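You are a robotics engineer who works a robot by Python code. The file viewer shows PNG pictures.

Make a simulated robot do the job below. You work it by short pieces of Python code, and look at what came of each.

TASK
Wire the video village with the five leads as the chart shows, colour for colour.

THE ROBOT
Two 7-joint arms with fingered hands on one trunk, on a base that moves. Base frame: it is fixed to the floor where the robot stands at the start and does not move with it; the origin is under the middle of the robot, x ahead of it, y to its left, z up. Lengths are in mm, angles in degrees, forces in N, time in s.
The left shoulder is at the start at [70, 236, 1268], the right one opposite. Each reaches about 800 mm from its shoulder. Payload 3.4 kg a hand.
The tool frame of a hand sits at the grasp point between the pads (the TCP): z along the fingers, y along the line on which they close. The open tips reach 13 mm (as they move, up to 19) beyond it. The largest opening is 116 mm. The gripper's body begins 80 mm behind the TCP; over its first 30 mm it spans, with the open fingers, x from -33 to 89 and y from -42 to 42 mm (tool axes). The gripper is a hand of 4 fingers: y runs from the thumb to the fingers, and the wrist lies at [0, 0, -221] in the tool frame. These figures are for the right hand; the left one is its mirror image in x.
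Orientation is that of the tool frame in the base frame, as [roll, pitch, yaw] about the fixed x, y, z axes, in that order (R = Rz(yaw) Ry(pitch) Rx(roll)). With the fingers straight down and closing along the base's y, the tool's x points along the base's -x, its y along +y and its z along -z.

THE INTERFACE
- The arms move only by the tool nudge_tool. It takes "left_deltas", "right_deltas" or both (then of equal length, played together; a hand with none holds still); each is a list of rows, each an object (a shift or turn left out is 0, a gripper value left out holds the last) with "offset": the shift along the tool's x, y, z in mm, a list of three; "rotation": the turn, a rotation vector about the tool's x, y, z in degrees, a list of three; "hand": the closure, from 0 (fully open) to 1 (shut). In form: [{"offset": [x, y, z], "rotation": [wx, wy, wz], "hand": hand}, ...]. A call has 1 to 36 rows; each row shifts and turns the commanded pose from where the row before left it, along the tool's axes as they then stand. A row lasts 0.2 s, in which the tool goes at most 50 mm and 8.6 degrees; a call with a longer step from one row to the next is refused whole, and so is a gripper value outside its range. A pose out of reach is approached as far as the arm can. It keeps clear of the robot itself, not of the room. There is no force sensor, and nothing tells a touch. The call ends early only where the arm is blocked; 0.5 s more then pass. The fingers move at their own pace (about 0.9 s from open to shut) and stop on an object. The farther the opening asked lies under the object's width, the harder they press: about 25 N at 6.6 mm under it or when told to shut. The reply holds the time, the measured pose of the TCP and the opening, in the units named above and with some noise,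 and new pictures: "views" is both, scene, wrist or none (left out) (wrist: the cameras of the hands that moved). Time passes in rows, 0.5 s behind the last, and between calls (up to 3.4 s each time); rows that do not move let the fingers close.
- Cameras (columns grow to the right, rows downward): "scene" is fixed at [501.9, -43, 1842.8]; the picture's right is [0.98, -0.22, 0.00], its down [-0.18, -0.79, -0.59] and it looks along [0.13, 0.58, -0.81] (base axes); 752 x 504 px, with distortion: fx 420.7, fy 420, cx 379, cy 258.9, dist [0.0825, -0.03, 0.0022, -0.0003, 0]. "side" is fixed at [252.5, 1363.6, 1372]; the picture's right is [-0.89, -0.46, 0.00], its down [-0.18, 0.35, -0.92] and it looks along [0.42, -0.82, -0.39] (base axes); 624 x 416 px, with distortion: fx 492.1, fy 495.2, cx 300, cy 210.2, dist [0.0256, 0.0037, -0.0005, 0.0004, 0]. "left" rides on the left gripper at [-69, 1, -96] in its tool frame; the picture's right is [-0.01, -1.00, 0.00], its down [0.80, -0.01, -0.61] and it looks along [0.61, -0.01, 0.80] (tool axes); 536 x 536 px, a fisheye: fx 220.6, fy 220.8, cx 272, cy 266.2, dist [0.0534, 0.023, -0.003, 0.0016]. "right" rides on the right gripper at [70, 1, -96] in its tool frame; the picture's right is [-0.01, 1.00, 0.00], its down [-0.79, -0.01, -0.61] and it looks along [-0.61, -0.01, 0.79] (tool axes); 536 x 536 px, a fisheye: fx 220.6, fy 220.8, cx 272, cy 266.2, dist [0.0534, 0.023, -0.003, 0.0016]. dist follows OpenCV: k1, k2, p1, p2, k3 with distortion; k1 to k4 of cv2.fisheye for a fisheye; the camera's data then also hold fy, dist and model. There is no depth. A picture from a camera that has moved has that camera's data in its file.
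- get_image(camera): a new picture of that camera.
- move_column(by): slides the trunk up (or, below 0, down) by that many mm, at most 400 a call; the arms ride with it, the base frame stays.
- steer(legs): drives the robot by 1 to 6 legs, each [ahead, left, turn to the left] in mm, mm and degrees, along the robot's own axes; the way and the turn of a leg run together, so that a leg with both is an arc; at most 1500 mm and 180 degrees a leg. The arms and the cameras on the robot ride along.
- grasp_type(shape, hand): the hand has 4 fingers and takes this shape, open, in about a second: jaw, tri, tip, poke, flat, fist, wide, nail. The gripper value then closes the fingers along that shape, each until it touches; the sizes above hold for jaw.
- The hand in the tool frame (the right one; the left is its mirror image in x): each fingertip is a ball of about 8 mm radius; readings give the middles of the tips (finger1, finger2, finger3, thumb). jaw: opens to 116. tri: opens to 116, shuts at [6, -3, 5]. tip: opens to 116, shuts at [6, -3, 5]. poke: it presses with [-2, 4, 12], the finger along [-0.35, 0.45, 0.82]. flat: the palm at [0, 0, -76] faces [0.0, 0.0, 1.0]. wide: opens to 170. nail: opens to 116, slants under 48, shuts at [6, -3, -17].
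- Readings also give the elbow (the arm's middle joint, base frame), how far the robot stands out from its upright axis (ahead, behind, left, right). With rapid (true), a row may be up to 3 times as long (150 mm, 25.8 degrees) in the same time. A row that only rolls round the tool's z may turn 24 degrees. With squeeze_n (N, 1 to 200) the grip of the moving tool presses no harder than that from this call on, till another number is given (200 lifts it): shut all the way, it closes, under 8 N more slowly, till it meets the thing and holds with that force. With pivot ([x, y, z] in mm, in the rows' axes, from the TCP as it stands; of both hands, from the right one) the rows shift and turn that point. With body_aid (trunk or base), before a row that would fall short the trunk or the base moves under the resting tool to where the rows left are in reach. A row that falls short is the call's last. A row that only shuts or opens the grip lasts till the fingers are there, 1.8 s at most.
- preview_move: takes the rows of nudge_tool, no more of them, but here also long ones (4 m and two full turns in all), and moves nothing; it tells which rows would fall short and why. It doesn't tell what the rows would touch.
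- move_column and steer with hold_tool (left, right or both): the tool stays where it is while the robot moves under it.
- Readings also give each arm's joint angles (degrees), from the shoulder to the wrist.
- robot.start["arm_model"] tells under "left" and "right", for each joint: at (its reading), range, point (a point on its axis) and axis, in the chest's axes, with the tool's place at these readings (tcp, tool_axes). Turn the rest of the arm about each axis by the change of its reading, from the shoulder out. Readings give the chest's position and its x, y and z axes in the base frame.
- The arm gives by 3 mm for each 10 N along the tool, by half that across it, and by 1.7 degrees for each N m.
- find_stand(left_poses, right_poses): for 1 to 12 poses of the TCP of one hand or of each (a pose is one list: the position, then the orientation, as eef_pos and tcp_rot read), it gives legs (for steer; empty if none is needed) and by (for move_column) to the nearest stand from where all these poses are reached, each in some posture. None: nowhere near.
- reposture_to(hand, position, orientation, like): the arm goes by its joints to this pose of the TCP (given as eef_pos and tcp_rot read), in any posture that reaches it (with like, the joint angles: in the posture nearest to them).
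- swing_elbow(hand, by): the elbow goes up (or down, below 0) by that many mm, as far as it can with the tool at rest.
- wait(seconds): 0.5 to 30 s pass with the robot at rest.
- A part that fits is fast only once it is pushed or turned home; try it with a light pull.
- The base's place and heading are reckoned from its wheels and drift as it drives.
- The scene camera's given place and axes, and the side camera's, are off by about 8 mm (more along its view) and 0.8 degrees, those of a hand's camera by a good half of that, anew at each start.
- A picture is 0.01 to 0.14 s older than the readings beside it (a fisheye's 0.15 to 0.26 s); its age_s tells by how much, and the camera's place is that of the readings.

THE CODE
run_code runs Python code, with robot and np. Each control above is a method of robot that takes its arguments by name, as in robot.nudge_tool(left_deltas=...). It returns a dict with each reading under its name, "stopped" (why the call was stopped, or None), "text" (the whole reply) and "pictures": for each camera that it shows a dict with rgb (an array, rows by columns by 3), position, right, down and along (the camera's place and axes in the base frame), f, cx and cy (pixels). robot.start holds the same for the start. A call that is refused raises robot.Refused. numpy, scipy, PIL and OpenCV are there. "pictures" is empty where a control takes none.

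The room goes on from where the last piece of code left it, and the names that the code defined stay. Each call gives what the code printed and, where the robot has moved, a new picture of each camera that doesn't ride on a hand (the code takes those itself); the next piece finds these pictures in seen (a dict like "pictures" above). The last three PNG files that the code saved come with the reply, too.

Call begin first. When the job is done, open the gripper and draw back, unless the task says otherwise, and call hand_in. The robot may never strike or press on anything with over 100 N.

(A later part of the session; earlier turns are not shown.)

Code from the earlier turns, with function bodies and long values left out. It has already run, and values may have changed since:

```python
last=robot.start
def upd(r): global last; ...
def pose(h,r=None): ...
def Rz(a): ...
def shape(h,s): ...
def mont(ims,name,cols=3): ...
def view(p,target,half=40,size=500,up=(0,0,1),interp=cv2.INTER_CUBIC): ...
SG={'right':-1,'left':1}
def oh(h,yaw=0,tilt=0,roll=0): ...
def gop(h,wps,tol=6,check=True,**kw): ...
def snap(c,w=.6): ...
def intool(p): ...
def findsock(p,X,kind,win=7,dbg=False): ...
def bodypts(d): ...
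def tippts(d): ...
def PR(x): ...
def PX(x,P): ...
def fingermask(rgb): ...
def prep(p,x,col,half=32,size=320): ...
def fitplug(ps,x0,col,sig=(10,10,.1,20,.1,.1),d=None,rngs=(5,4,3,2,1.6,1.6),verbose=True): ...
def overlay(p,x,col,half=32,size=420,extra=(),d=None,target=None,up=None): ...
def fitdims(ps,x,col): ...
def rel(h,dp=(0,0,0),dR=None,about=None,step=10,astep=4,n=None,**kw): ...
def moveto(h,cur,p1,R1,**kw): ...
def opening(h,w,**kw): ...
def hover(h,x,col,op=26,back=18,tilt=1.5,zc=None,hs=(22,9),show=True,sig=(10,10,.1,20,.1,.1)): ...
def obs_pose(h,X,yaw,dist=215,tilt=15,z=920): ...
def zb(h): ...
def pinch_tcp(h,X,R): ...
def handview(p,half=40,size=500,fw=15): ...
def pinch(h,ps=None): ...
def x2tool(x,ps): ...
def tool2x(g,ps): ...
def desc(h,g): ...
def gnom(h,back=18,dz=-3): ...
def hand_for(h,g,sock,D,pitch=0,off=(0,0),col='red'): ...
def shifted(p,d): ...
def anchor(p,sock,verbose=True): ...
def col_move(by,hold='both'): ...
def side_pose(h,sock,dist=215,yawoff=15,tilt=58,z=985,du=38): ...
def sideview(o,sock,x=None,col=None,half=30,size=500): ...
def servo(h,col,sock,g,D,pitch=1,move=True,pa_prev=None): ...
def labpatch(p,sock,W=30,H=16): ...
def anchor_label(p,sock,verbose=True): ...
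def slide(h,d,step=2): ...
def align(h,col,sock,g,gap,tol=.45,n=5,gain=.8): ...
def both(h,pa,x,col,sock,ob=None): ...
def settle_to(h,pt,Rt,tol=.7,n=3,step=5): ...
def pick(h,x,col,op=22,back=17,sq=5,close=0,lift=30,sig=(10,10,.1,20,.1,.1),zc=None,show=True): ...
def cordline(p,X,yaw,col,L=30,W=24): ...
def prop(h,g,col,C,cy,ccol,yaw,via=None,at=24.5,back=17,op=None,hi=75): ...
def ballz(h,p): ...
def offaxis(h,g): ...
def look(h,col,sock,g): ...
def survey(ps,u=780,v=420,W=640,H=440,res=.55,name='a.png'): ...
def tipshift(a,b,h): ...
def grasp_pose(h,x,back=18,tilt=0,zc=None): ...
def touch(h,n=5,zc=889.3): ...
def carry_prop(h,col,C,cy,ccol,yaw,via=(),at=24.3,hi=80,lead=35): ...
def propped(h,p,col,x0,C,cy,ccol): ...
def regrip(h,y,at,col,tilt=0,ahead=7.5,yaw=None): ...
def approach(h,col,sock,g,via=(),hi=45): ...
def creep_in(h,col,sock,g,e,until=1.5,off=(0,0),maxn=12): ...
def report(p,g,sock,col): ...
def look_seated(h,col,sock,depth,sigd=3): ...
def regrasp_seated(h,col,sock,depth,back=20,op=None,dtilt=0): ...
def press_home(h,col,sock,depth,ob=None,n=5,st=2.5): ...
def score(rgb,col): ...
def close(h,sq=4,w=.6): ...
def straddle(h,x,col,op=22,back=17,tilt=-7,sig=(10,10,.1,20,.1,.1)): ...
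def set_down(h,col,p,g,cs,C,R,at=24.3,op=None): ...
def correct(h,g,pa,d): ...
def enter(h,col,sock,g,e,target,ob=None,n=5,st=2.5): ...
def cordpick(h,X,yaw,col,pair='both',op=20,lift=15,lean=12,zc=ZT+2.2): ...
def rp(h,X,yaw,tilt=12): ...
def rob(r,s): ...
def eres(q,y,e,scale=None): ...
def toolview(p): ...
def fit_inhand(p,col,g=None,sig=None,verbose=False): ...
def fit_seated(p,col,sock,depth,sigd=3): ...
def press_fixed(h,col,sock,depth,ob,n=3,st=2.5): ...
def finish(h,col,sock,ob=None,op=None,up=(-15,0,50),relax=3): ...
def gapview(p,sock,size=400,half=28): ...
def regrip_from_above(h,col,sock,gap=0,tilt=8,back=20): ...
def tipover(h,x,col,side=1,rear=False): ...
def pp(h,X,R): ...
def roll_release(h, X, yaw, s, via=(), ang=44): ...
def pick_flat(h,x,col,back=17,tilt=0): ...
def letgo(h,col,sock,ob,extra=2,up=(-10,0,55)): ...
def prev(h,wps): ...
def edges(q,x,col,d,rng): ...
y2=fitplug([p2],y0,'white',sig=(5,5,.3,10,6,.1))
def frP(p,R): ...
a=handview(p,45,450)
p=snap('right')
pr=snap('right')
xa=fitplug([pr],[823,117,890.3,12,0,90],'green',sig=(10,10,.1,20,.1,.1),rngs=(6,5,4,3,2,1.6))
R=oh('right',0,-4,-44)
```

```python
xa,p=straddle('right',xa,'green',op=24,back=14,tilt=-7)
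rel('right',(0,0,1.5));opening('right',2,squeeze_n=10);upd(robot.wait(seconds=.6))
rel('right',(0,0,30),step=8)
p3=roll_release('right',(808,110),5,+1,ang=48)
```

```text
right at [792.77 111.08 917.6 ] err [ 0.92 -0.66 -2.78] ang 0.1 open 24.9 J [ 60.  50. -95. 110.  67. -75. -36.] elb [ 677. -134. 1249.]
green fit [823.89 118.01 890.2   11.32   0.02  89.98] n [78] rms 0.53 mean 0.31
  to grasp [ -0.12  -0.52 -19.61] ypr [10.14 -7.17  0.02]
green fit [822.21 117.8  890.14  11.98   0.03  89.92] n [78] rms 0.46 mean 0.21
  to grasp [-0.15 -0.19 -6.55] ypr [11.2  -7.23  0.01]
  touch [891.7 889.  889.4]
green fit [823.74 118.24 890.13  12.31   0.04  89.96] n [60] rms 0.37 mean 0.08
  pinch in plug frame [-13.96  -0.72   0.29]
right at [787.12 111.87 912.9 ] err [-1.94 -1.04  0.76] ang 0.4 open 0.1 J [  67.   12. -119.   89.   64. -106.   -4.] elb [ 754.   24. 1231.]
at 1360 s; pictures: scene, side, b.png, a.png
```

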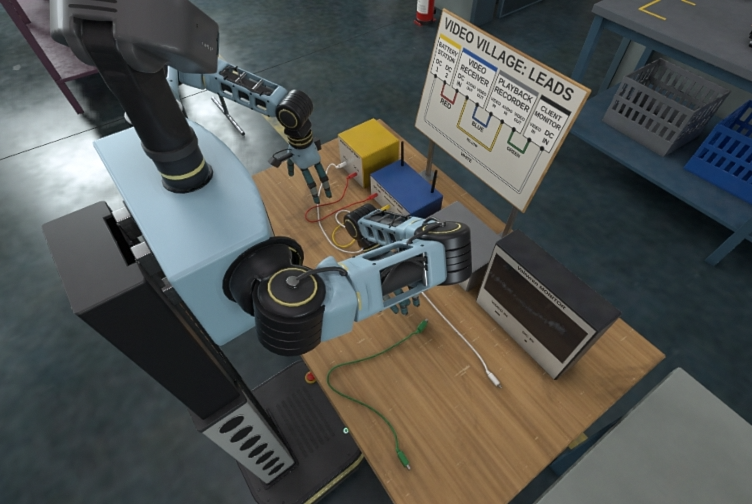

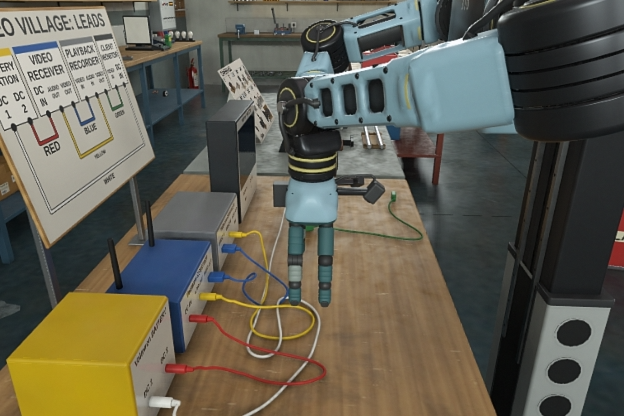

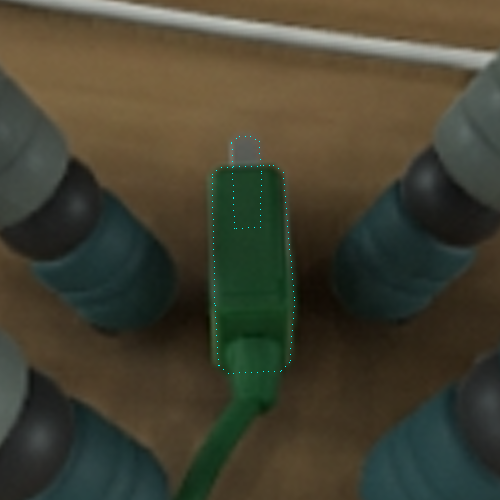

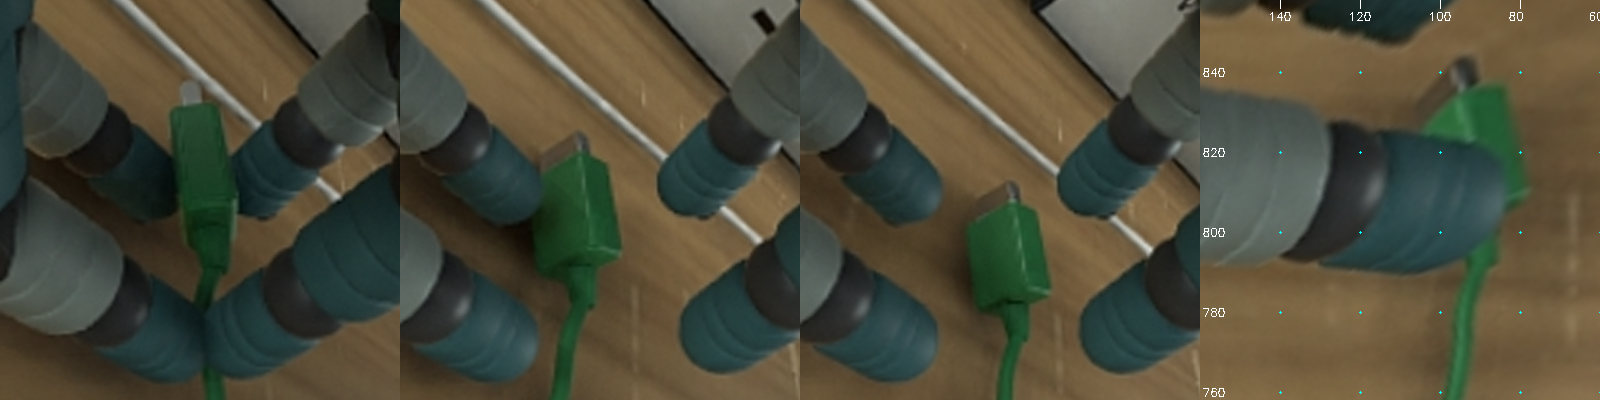

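```python
gop('right',[([790,100,965],oh('right',5,-4))],quiet=True)
opening('right',50);pr=snap('right')
xa=fitplug([pr],[828,97,890.3,0,0,90],'green',sig=(10,10,.1,20,.1,.1),rngs=(6,5,4,3,2,1.6))
mont([overlay(pr,xa,'green',45,500)],'a.png')
print({k:[j['range'] for j in robot.start['arm_model'][k]['joints']] if 'joints' in robot.start['arm_model'][k] else None for k in('right',)})
for yw in (-40,-20,0,25):
    print(yw);prev('right',[pp('right',[800,110,1000],oh('right',yw,0,50)),pp('right',[790,110,1050],oh('right',yw,0,110)),pp('right',[810,110,950],oh('right',yw,0,80)),pp('right',[810,110,900],oh('right',yw,-4,48))])
```

```text
right at [788.14 102.07 967.1 ] err [-1.86  2.07  2.1 ] ang 0.5 open 24.9 J [  83.   54. -114.  121.   74.  -68.  -25.] elb [ 687. -148. 1319.]
green fit [823.8  101.18 890.28  15.14   0.01  89.96] n [66] rms 0.40 mean 0.18
{'right': None}
-40
10 every row is in reach
right fingertips at the last pose, as now bent (base frame): [[673.0, 451.0, 927.0], [710.0, 442.0, 925.0], [696.0, 399.0, 876.0], [661.0, 408.0, 878.0]]
-20
10 every row is in reach
right fingertips at the last pose, as now bent (base frame): [[664.0, 439.0, 927.0], [702.0, 443.0, 925.0], [704.0, 398.0, 876.0], [667.0, 395.0, 878.0]]
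0
10 every row is in reach
right fingertips at the last pose, as now bent (base frame): [[660.0, 425.0, 927.0], [695.0, 441.0, 925.0], [711.0, 400.0, 876.0], [678.0, 384.0, 878.0]]
25
10 every row is in reach
right fingertips at the last pose, as now bent (base frame): [[663.0, 406.0, 927.0], [687.0, 435.0, 925.0], [719.0, 406.0, 876.0], [696.0, 377.0, 878.0]]
at 1364 s; pictures: scene, side, a.png
```

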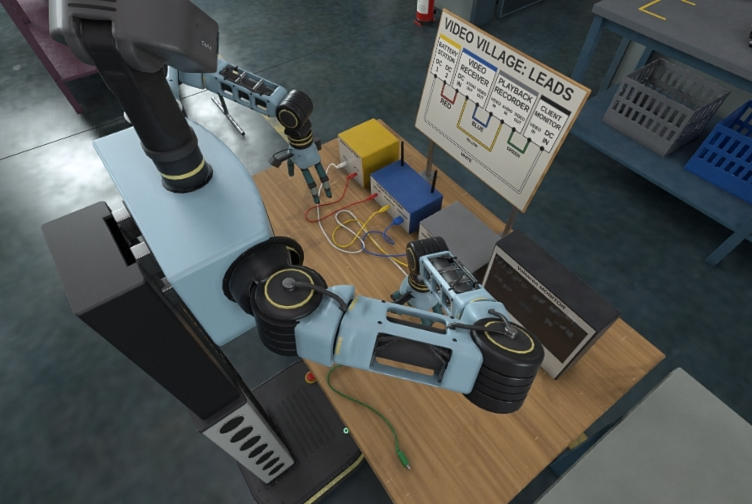

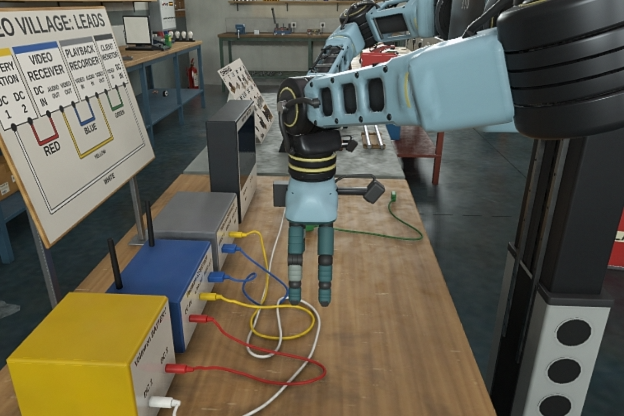

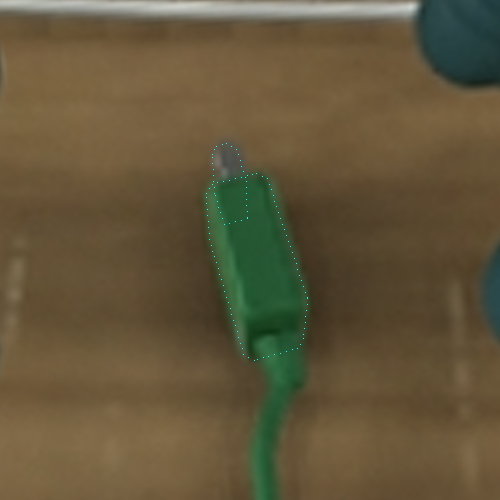

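```python
xa,p=straddle('right',xa,'green',op=24,back=14,tilt=-7)
rel('right',(0,0,1.5));opening('right',2,squeeze_n=10);upd(robot.wait(seconds=.6))
rel('right',(0,0,30),step=8)
gop('right',[pp('right',[800,110,1010],oh('right',-10,0,45))],step=20)
gop('right',[pp('right',[790,110,1070],oh('right',-20,0,85))],step=20)
p=snap('right');mont([handview(p,60,450)],'a.png')
```

```text
green fit [824.82 101.74 890.21  13.94   0.02  89.97] n [78] rms 0.55 mean 0.35
  to grasp [ -0.33   0.66 -22.83] ypr [14.93 -7.25 -0.  ]
green fit [824.45 101.67 890.2   14.19   0.02  89.94] n [78] rms 0.42 mean 0.03
  to grasp [-0.42  1.1  -5.57] ypr [13.91 -7.36 -0.11]
  touch [891.2 889.9]
green fit [825.1  101.15 890.19  12.44   0.02  89.9 ] n [56] rms 0.46 mean 0.06
  pinch in plug frame [-13.18  -0.79  -0.21]
right at [ 779.65  112.46 1013.5 ] err [-1.05  2.5   0.11] ang 0.3 open 0.0 J [  71.   86. -108.  125.  115.  -32.  -70.] elb [ 551. -213. 1324.]
right at [ 771.22  110.3  1072.  ] err [ 0.71 -1.7   1.58] ang 0.4 open 0.0 J [-38.  36.  13. 116. 126. -64. -98.] elb [ 398. -109. 1162.]
at 1382 s; pictures: scene, side, b.png, a.png
```

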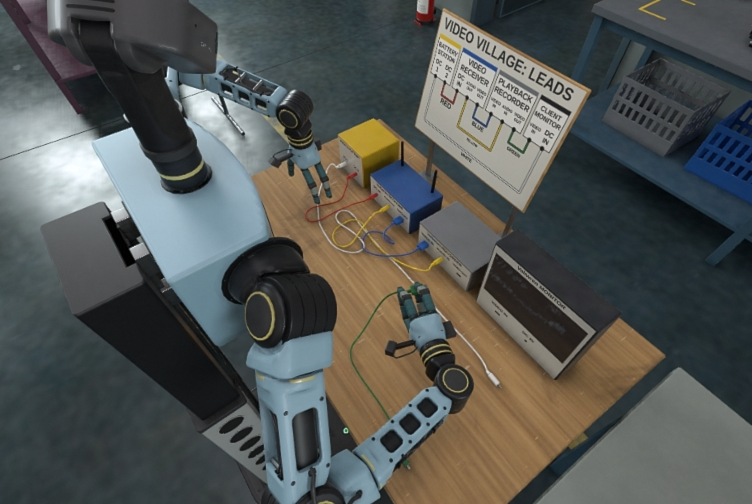

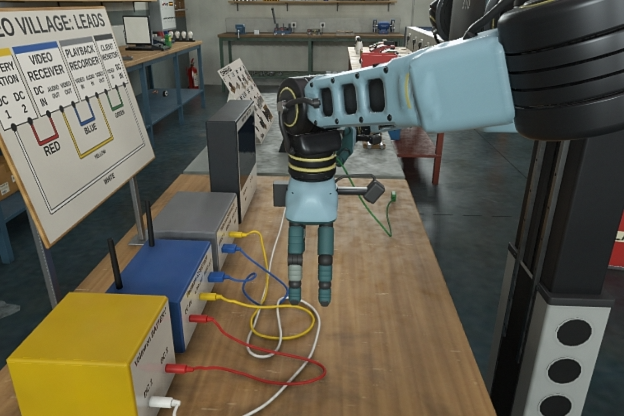

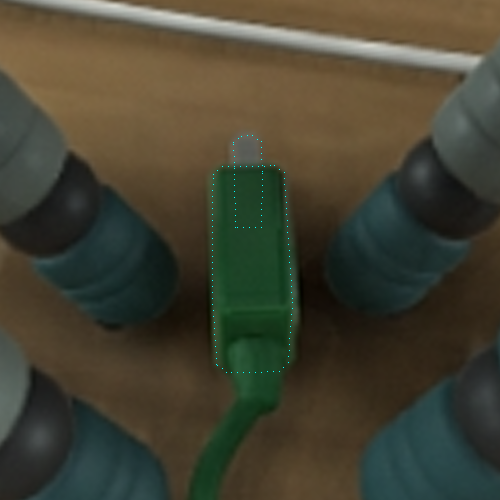

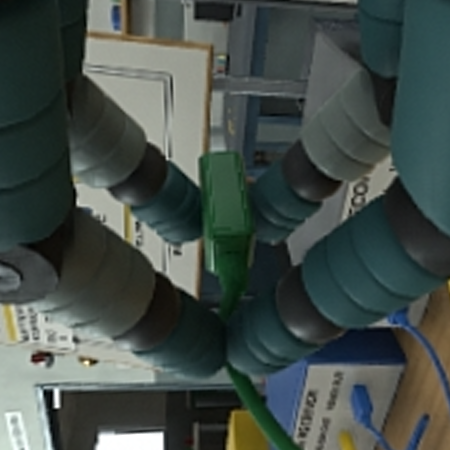

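```python
gop('right',[pp('right',[780,100,1110],oh('right',-20,0,120))],step=20)
upd(robot.wait(seconds=1))
gop('right',[pp('right',[800,105,1030],oh('right',-20,0,105))],step=20)
gop('right',[pp('right',[815,110,970],oh('right',-15,0,85))],step=20)
```

```text
right at [ 760.57  103.23 1106.  ] err [-0.16  0.64 -1.6 ] ang 0.3 open 0.0 J [ -28.   20.    8.   98.  146.  -86. -112.] elb [ 413.  -37. 1110.]
right at [ 779.71  106.01 1028.6 ] err [-0.85 -1.13 -0.16] ang 0.4 open 0.0 J [ -23.   24.    5.   89.  136.  -83. -115.] elb [ 438.  -53. 1111.]
right at [797.36 109.87 971.9 ] err [ 1.95 -0.43  1.48] ang 0.2 open 0.0 J [ -18.   32.   -1.   88.  122.  -75. -110.] elb [ 465.  -88. 1116.]
at 1387 s; pictures: scene, side
```

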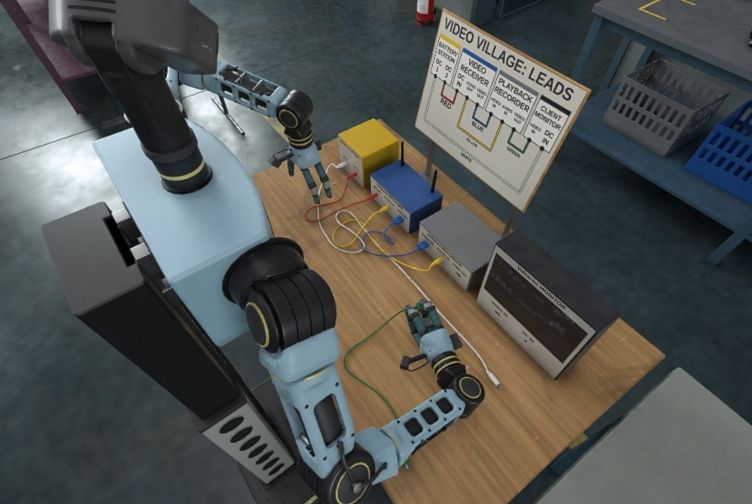

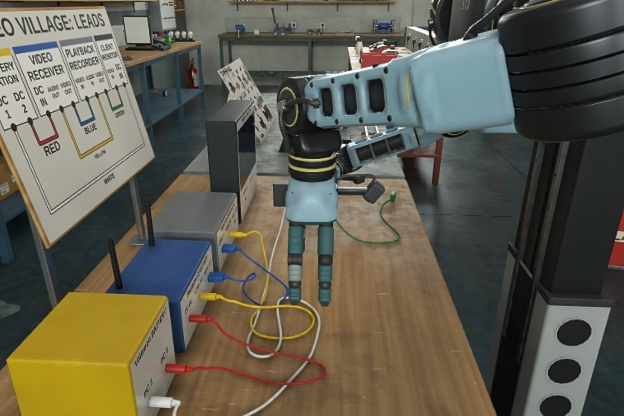

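```python
p3=roll_release('right',(815,110),-5,-1,ang=55,via=[pp('right',[815,110,945],oh('right',-10,-2,70))])
```

```text
right at [794.92 107.98 912.9 ] err [-1.1   1.35  0.47] ang 0.4 open 0.0 J [ -7.  44. -17.  93.  98. -69. -93.] elb [ 512. -124. 1145.]
at 1398 s; pictures: scene, side, a.png
```

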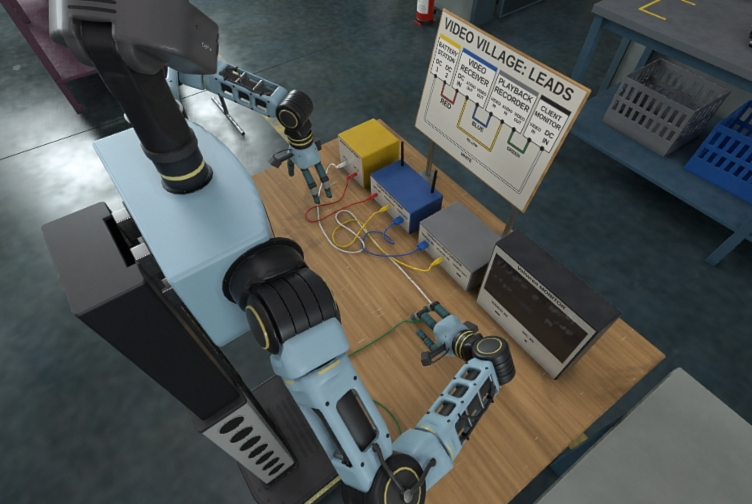

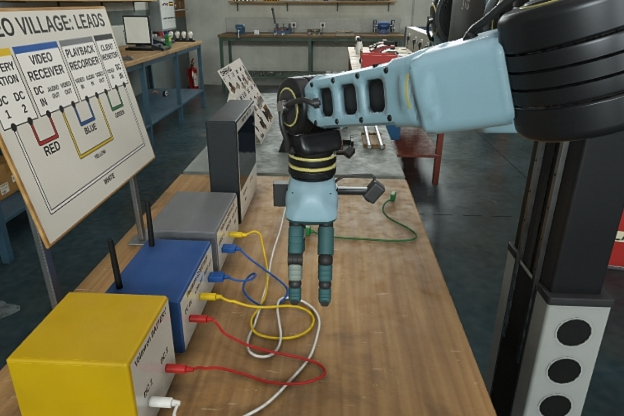

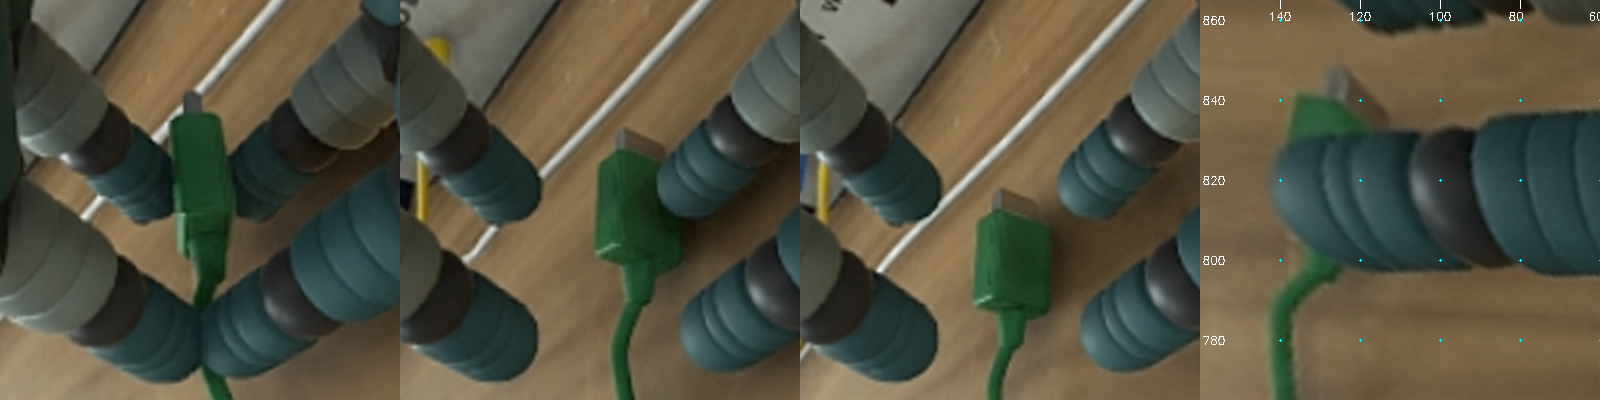

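```python
gop('right',[([795,110,975],oh('right',-5,-4))])
upd(robot.swing_elbow(hand='right',by=120));print(pose('right')[0],last['right_elbow'] if 'right_elbow' in last else [k for k in last if 'elb' in k])
opening('right',50);pr=snap('right')
xa=fitplug([pr],[830,120,890.3,-10,0,90],'green',sig=(10,10,.1,20,.1,.1),rngs=(8,6,5,4,3,2,1.6))
mont([overlay(pr,xa,'green',45,500)],'a.png')
Rl=oh('left',0)
prev('left',[([720,420,990],Rl),([660,290,930],Rl),([660,290,894],Rl),([665,290,940],oh('left',0,0,-45)),([665,290,940],oh('left',0,0,-90))])
prev('right',[([790,290,950],oh('right',0)),([780,290,872],oh('right',0))])
```

```text
right at [794.52 110.87 975.4 ] err [-0.48  0.87  0.4 ] ang 0.1 open 26.2 J [  21.   43.  -44.  120.   50. -103.  -32.] elb [ 605. -115. 1158.]
[795.05 111.08 975.5 ] [676.1, 124.1, 1273.9]
green fit [830.91 117.14 890.27 -12.95   0.01  90.15] n [60] rms 0.41 mean 0.24
10 every row is in reach
left fingertips at the last pose, as now bent (base frame): [[481.0, 514.0, 1004.0], [516.0, 529.0, 1005.0], [516.0, 529.0, 872.0], [481.0, 514.0, 872.0]]
4 every row is in reach
right fingertips at the last pose, as now bent (base frame): [[574.0, 596.0, 867.0], [609.0, 611.0, 867.0], [635.0, 551.0, 867.0], [601.0, 536.0, 867.0]]
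at 1403 s; pictures: scene, side, a.png
```

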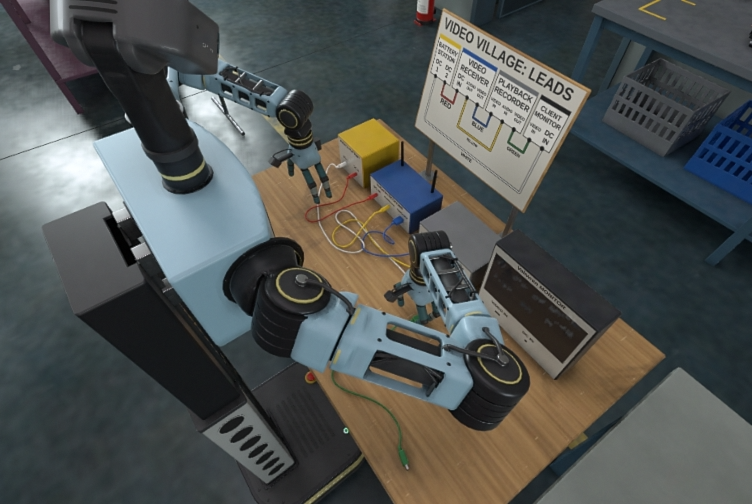

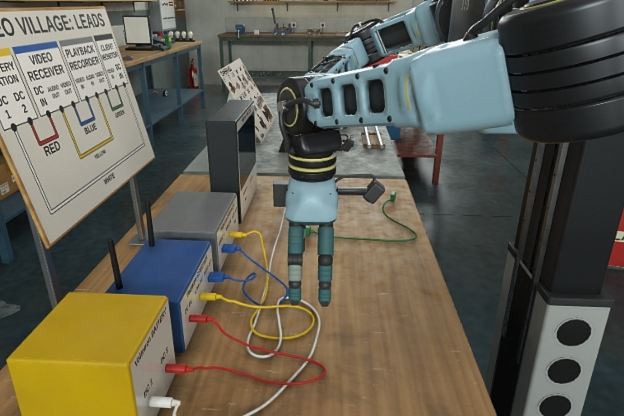

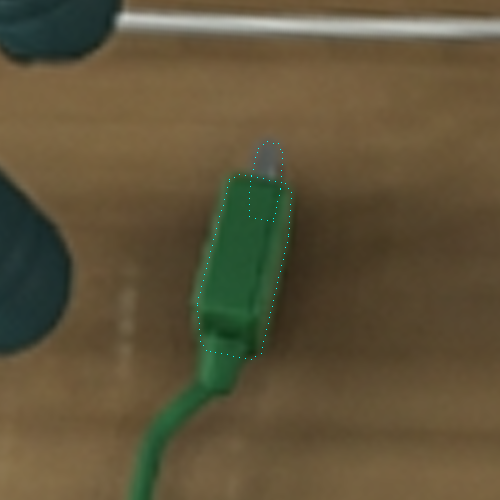

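```python
gop('right',[([800,60,1020],oh('right',0)),([760,-90,1030],oh('right',0))],quiet=True);opening('right',116)
prev('left',[([720,420,1010],Rl),([685,135,960],Rl),([685,135,894],Rl),([685,135,940],oh('left',0,0,-45)),([685,135,940],oh('left',0,0,-90))])
gop('left',[([760,420,1020],Rl),([700,170,990],Rl)])
pl=snap('left');pr=snap('right',0)
survey([pl,pr],720,40,500,400,.5)
```

```text
11 every row is in reach
left fingertips at the last pose, as now bent (base frame): [[561.0, 381.0, 1004.0], [596.0, 396.0, 1005.0], [596.0, 395.0, 872.0], [561.0, 380.0, 872.0]]
left at [698.97 168.69 987.6 ] err [-1.03 -1.31 -2.4 ] ang 0.5 open 115.7 J [  71.   -8. -102.   96.   70.  -84.   17.] elb [ 764.  462. 1254.]
at 1410 s; pictures: scene, side, a.png
```

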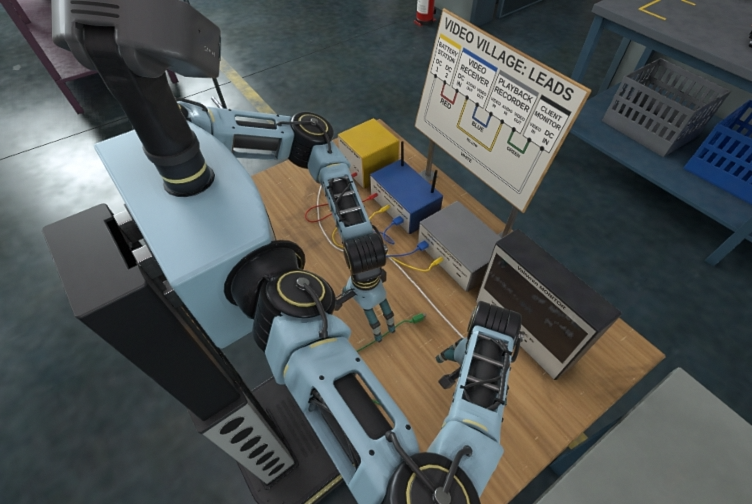

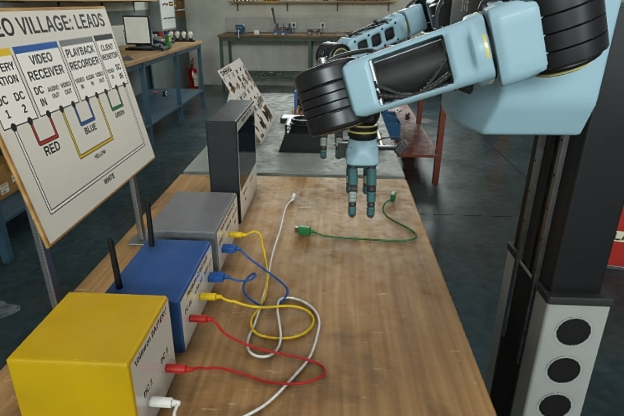

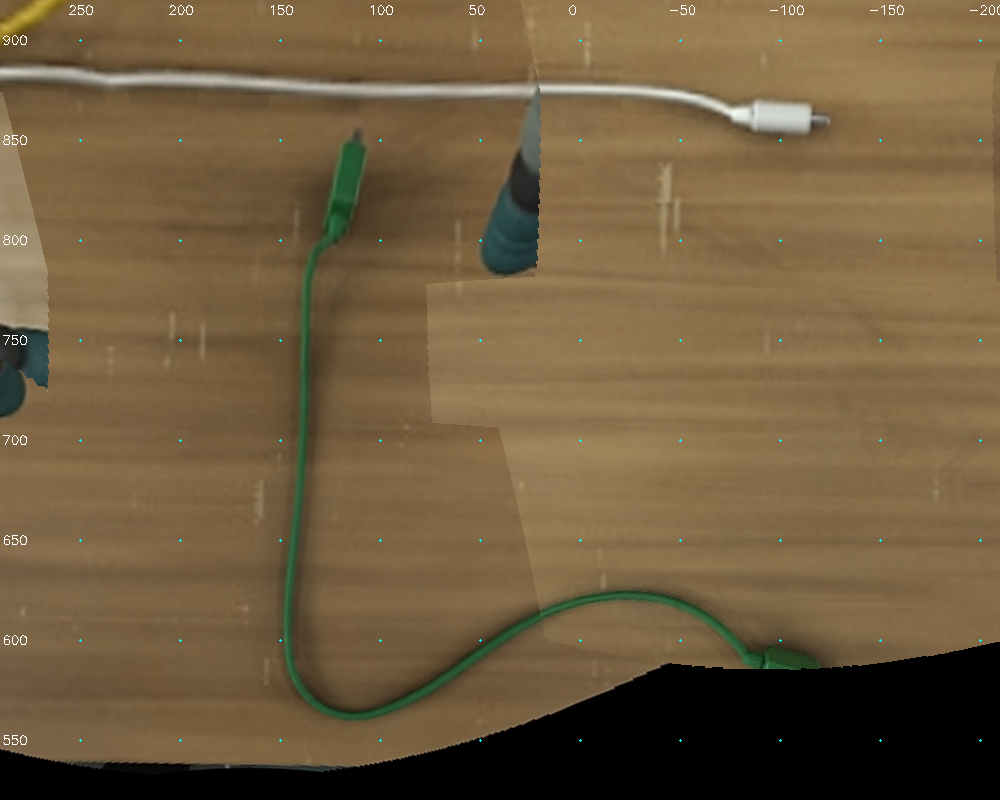

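```python
X,yw=cordline(pl,(675,141),-2,'green',L=40,W=24)
cordpick('left',X,yw,'green','both')
gop('left',[([678,141,935],oh('left',yw)),([680,141,940],oh('left',yw,0,-45)),([680,141,942],oh('left',yw,0,-88))],step=15,astep=6)
gop('right',[([800,20,1010],oh('right',0)),([800,115,980],oh('right',0))],quiet=True)
pr=snap('right');pl=snap('left',0)
mont([view(pr,(800,130,890),70,500)['rgb'],view(pl,(790,130,895),70,500)['rgb']],'a.png')
```

```text
cord [674.98 140.41 882.2 ] yaw -5.1 w 2.8 ok 160 sd 0.13
  cord [675.04 141.05 882.2 ] yaw -5.0 w 3.3 ok 160 sd 0.13
  over contact -0.3
left at [679.7  137.67 941.8 ] err [-0.3  -3.33 -0.2 ] ang 0.3 open 0.0 J [  42.   19. -114.   82.   32.   34.    6.] elb [ 683.  595. 1145.]
right at [805.45 119.35 980.7 ] err [5.45 4.35 0.7 ] ang 0.4 open 115.3 J [ 67.  54. -94. 121.  66. -79. -20.] elb [ 679. -148. 1274.]
at 1429 s; pictures: scene, side, b.png, a.png
```

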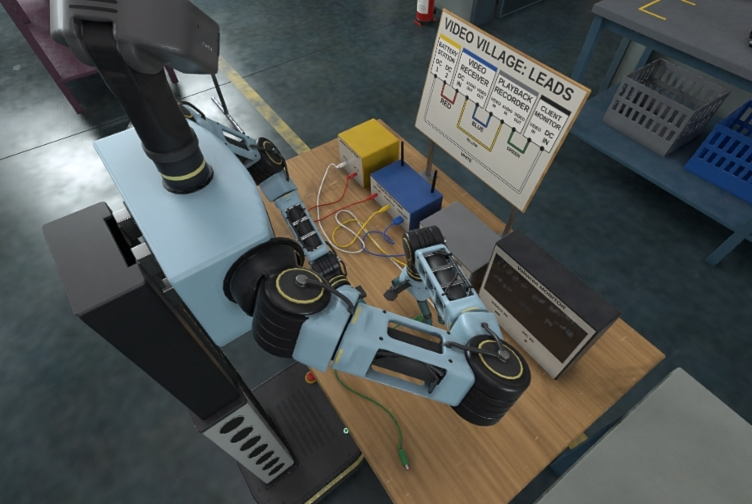

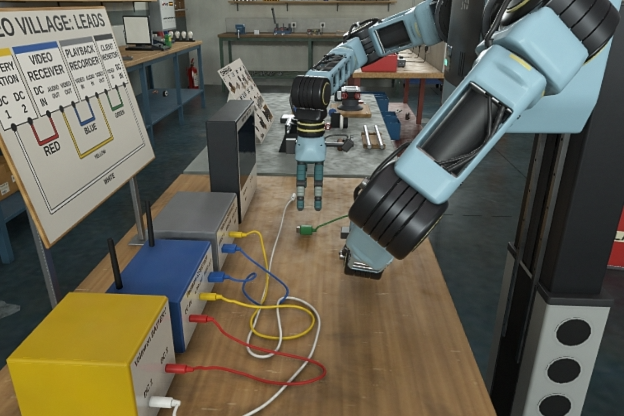

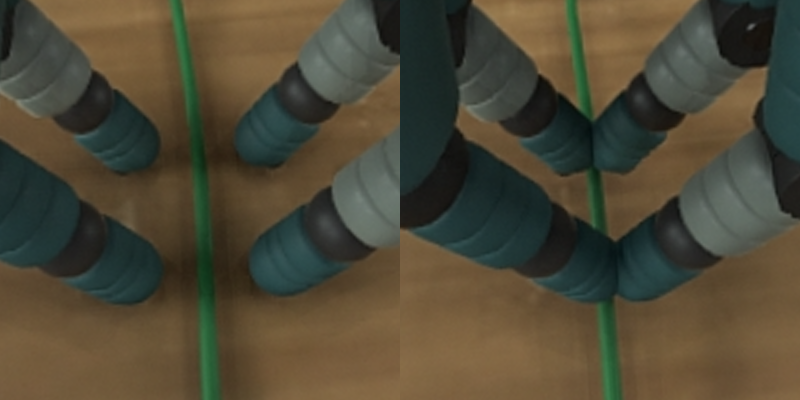

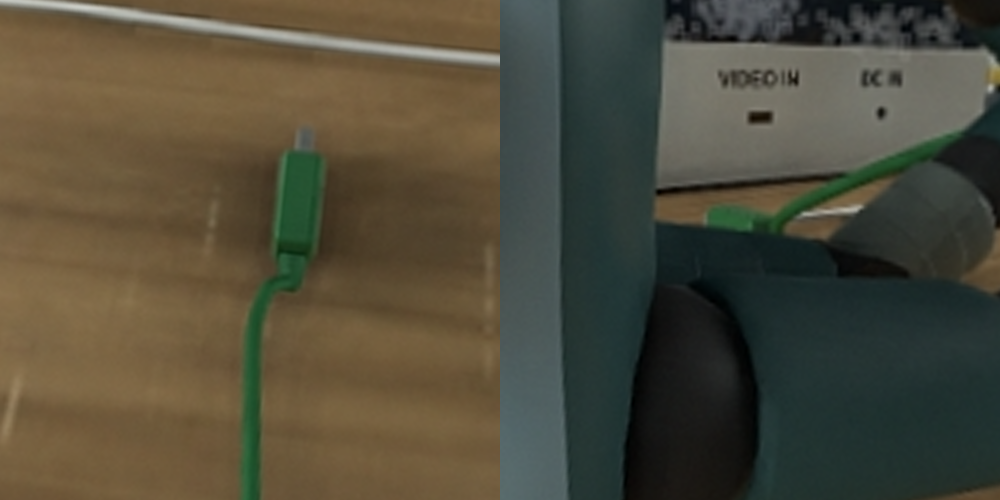

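```python
gop('right',[([800,20,1010],oh('right',0)),([760,-70,1020],oh('right',0))],quiet=True)
gop('left',[([680,141,940],oh('left',yw,0,-45)),([677,141,930],oh('left',yw)),([675,141,897],oh('left',yw))],step=15,astep=6,quiet=True)
opening('left',24);rel('left',(0,0,60),step=15)
gop('left',[([740,350,1000],Rl),([780,520,1020],Rl)],quiet=True)
opening('right',50)
gop('right',[([790,40,990],oh('right',0)),([797,120,955],oh('right',-10,-5))],quiet=True)
pr=snap('right')
xa=fitplug([pr],[830,117,890.3,-10,0,90],'green',sig=(10,10,.1,20,.1,.1),rngs=(8,6,5,4,3,2,1.6))
xa,p=straddle('right',xa,'green',op=24,back=14,tilt=-7)
```

```text
green fit [824.04 119.5  890.27  -6.5    0.01  89.96] n [77] rms 0.53 mean 0.25
green fit [823.84 118.43 890.22  -7.35   0.02  87.73] n [79] rms 0.46 mean 0.15
  to grasp [  1.26  -2.4  -22.59] ypr [-6.81 -6.89  0.06]
green fit [824.46 118.53 890.2   -5.65   0.02  87.75] n [79] rms 0.39 mean 0.08
  to grasp [-0.56  0.57 -5.35] ypr [-7.22 -7.03  0.07]
  touch [891.6 888.8 889. ]
green fit [824.79 118.62 890.19  -7.05   0.02  87.79] n [64] rms 0.43 mean 0.03
  pinch in plug frame [-15.3   -0.8    0.38]
at 1456 s; pictures: scene, side, b.png
```

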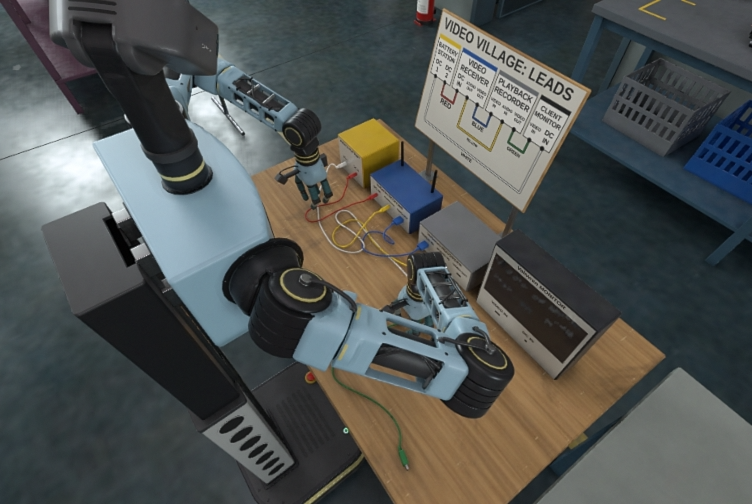

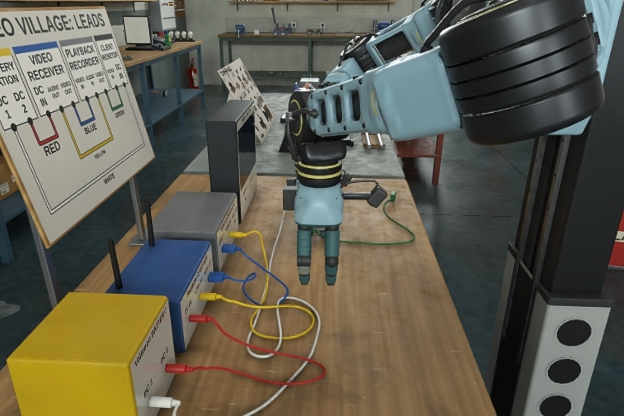

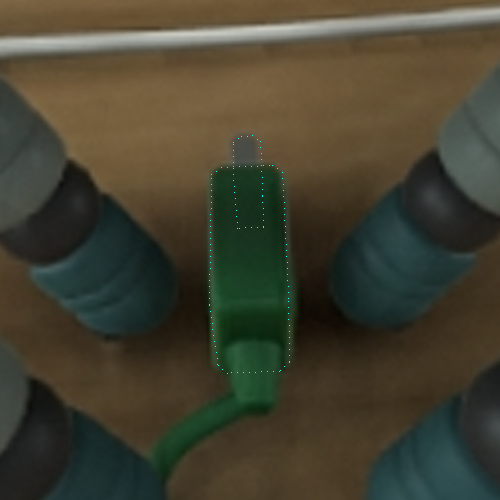

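```python
rel('right',(0,0,1.5));opening('right',2,squeeze_n=10);upd(robot.wait(seconds=.6))
rel('right',(0,0,20),step=8)
R=oh('right',0,-7)
gop('right',[pp('right',[785,235,925],R),pp('right',[785,240,897],R)],step=15,quiet=True)
p=snap('right',.5);moveto('right',p['pose'],*pp('right',[785,240,890],R),step=3)
opening('right',26);rel('right',(0,0,55),step=12)
gop('right',[([780,120,1010],oh('right',0)),([770,-40,1020],oh('right',0))],quiet=True)
opening('left',40)
gop('left',[([770,350,1000],Rl),([780,242,950],Rl)],quiet=True)
pl=snap('left')
xa=fitplug([pl],[800,240,890.3,0,0,90],'green',sig=(10,10,.1,20,.1,.1),rngs=(8,6,5,4,3,2,1.6))
mont([overlay(pl,xa,'green',60,500)],'a.png')
```

```text
right at [ 772.99  -41.68 1021.7 ] err [ 2.99 -1.68  1.7 ] ang 0.6 open 26.3 J [ 66.  89. -88. 129.  76. -73. -48.] elb [ 540. -213. 1339.]
green fit [801.59 241.01 890.26 -11.83   0.01  90.42] n [62] rms 0.42 mean 0.25
at 1473 s; pictures: scene, side, a.png
```

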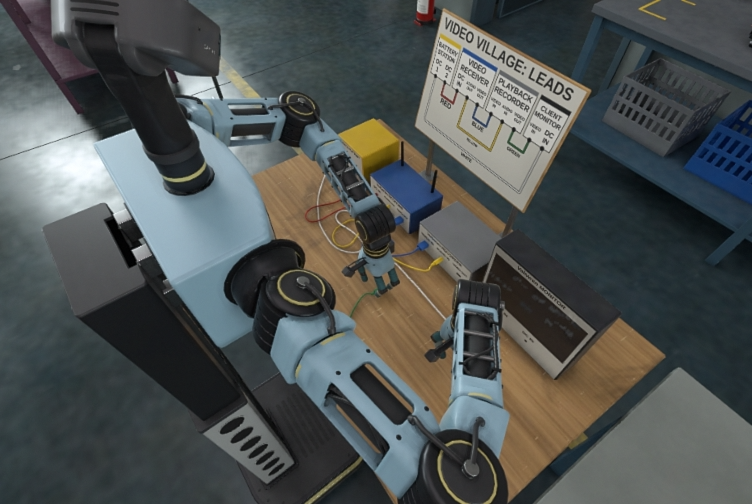

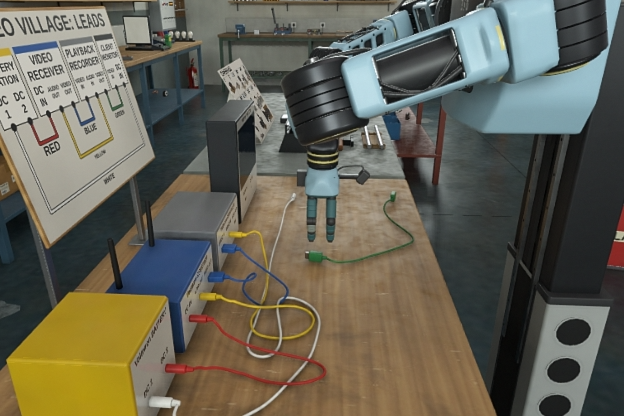

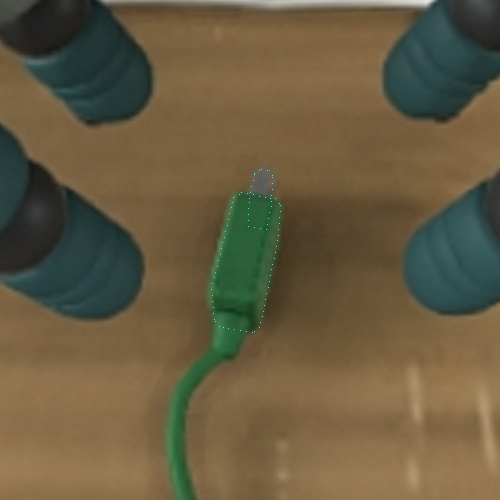

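```python
def rear_straddle(x,col='green',at=5.5,tilt=-5,z=893.6):
    h='left';opening(h,24)
    def tg(x):
        X=PX(np.r_[x[:3],x[3],0,0],(-at,0,0));X[2]=z;return rp(h,X,x[3],tilt)
    t,R=tg(x);gop(h,[(t+[0,0,24],R)],step=15,quiet=True)
    for dz in(8,1,0):
        p=snap(h,.5);x=fitplug([p],x,col,sig=(10,10,.1,20,.1,.1));t,R=tg(x);moveto(h,p['pose'],t+[0,0,dz],R,step=5)
    p=snap(h,.5);x=fitplug([p],x,col,sig=(10,10,.1,20,.1,.1))
    c=p['pose'][0]+p['pose'][1]@np.array([-19*SG[h],0,4.8]);print('  rear pinch rel. to face',Rz(x[3]).T@(c-x[:3]))
    mont([overlay(p,x,col,45,500)],'b.png');return x,p
xa,p=rear_straddle(xa)
```

```text
green fit [801.68 241.86 890.25 -13.26   0.01  90.39] n [74] rms 0.34 mean 0.08
green fit [802.21 241.18 890.27 -13.39   0.01  90.36] n [73] rms 0.40 mean 0.00
green fit [802.32 240.58 890.3  -12.5    0.01  90.62] n [76] rms 0.28 mean -0.06
green fit [801.71 241.45 890.31 -13.42   0.02  90.59] n [72] rms 0.37 mean -0.01
  rear pinch rel. to face [-5.33 -0.44  3.31]
at 1481 s; pictures: scene, side, b.png
```

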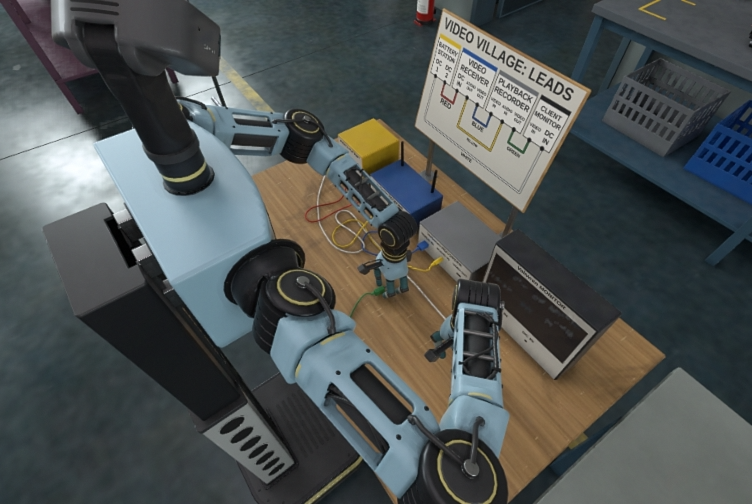

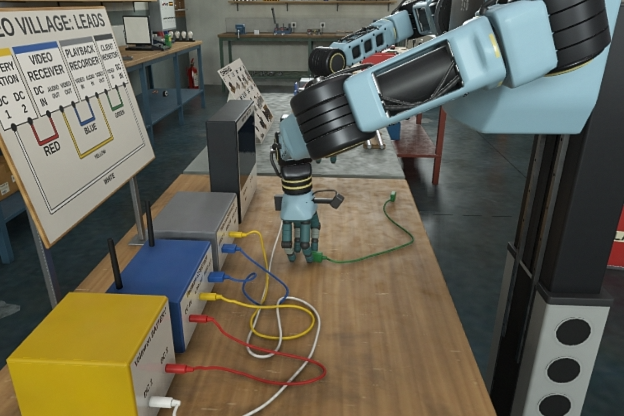

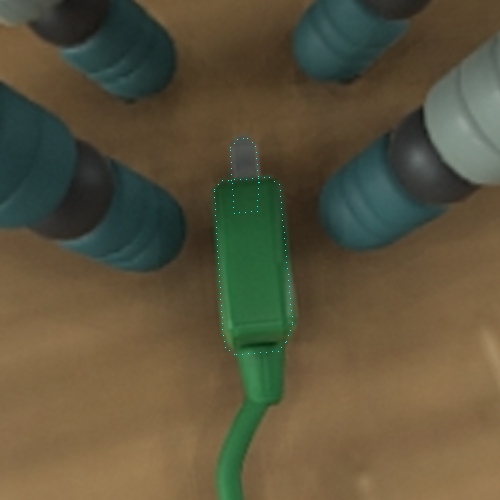

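```python
def rpR(h,X,R): return np.array(X,float)-R@np.array([-19*SG[h],0,4.8]),R
gL=x2tool(xa,p['pose'])
opening('left',2,squeeze_n=14);upd(robot.wait(seconds=.6))
rel('left',(0,0,25),step=8);p=snap('left');a=handview(p,45,450,-19)
HX=np.array([785.,190,965])
gop('left',[rpR('left',[790,225,950],oh('left',-10,-5,-30)),rpR('left',HX,oh('left',-8,-5,-90))],step=15,astep=6)
pl=snap('left');y=fitplug([pl],tool2x(gL,pl['pose']),'green',sig=(1.5,1.5,1,25,10,5),rngs=(8,6,5,4,3,2,1.6))
mont([a,overlay(pl,y,'green',45,450)],'a.png')
```

```text
left at [804.34 190.87 967.1 ] err [-0.26  0.47  2.1 ] ang 0.4 open 2.8 J [  26.   14.  -59.   60.  134.  -65. -117.] elb [ 645.  573. 1113.]
green fit [790.11 186.63 969.73  -8.01   0.38  -1.85] n [19] rms 0.32 mean 0.03
at 1489 s; pictures: scene, side, a.png
```

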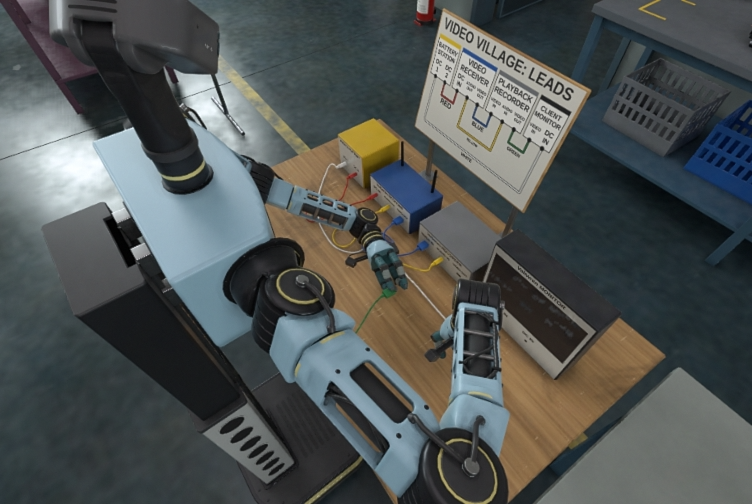

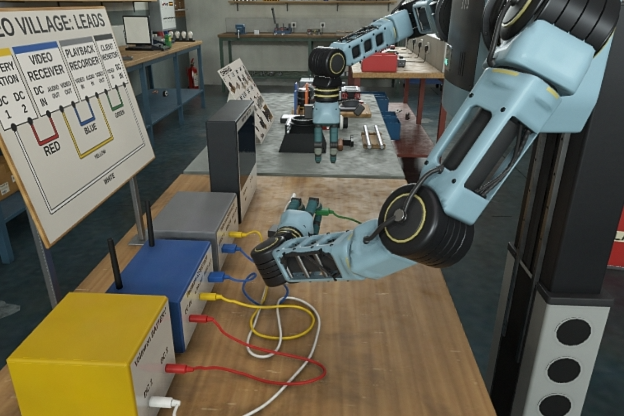

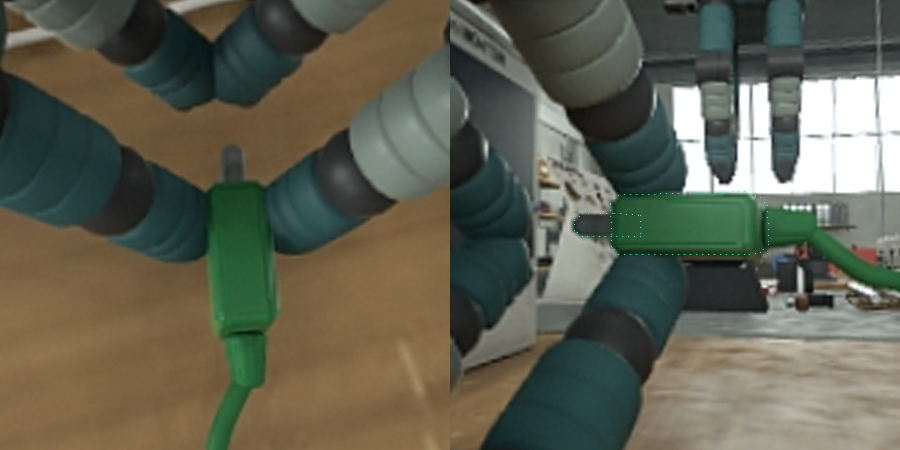

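```python
shape('right','nail');opening('right',32)
R=oh('right',y[3],12)
gop('right',[pp('right',PX(y,(-50,-60,70)),R),pp('right',PX(y,(-42,0,45)),R),pp('right',PX(y,(-42,0,8)),R)],step=15)
pr=snap('right');pl=snap('left',0)
yl=fitplug([pl],y,'green',sig=(1.5,1.5,1,10,5,3));y2=fitplug([pr,pl],yl,'green',sig=(4,4,4,10,5,5),rngs=(5,4,3,2,1.6))
print(offaxis('right',x2tool(y2,pr['pose'])))
mont([overlay(pr,y2,'green',45,500),overlay(pl,y2,'green',45,500,extra=[pinch('right',pr['pose'])])],'a.png')
```

```text
Traceback (most recent call last):
  File "code173", line 3, in <module>
    gop('right',[pp('right',PX(y,(-50,-60,70)),R),pp('right',PX(y,(-42,0,45)),R),pp('right',PX(y,(-42,0,8)),R)],step=15)
    ~~~^^^^^^^^^^^^^^^^^^^^^^^^^^^^^^^^^^^^^^^^^^^^^^^^^^^^^^^^^^^^^^^^^^^^^^^^^^^^^^^^^^^^^^^^^^^^^^^^^^^^^^^^^^^^^^^^^
  File "code16", line 10, in gop
    if not t.startswith('every row'): raise Short(t)
                                      ^^^^^^^^^^^^^^
Short: right hand would fall short: row 3, 4 (row 3: joint 4 at its end (1 is at the shoulder); short by 37.0 mm and 3.0 degrees; another posture of the arm reaches the last pose; with body_aid the robot looks for a place from which the rows are in reach)
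right fingertips at the last pose, as now bent (base frame): [[570.0, 485.0, 967.0], [606.0, 495.0, 976.0], [619.0, 449.0, 975.0], [583.0, 439.0, 967.0]]
at 1492 s; pictures: scene, side
```

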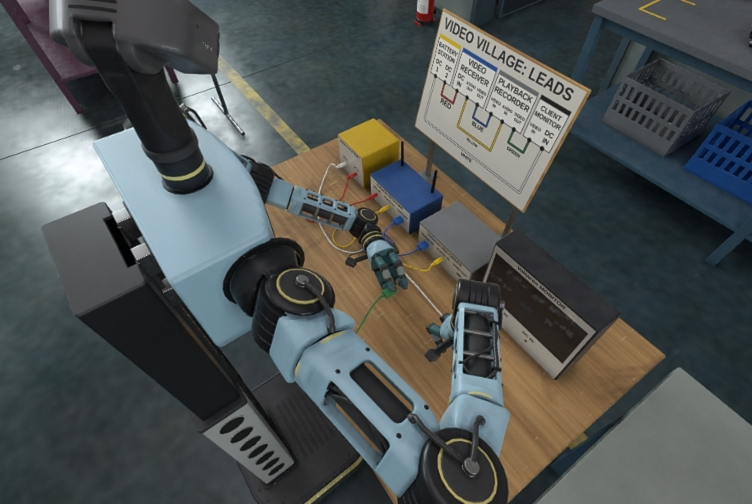

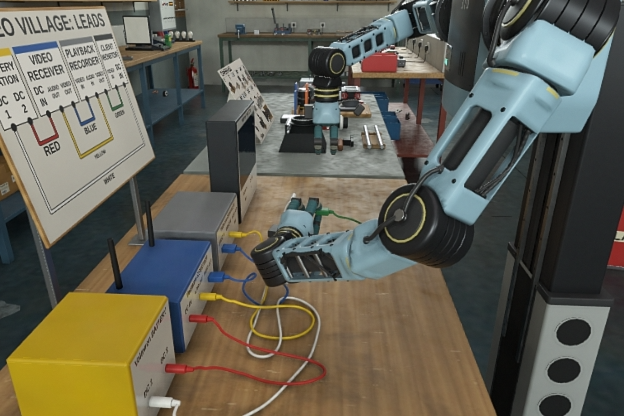

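```python
gL=x2tool(y,pl['pose'])
rel('left',(35,20,2),step=12);pl=snap('left');y=fitplug([pl],tool2x(gL,pl['pose']),'green',sig=(1.5,1.5,1,10,5,3))
R=oh('right',y[3],12)
w=[pp('right',PX(y,(-25,-110,50)),oh('right',y[3],6)),pp('right',PX(y,(-40,0,30)),R),pp('right',PX(y,(-40,0,6)),R)]
prev('right',w)
```

```text
green fit [824.64 205.7  973.54 -11.12  -0.9   -1.98] n [22] rms 0.31 mean -0.07
5 every row is in reach
right fingertips at the last pose, as now bent (base frame): [[597.0, 521.0, 968.0], [633.0, 529.0, 977.0], [643.0, 482.0, 976.0], [607.0, 474.0, 969.0]]
at 1494 s; pictures: scene, side
```

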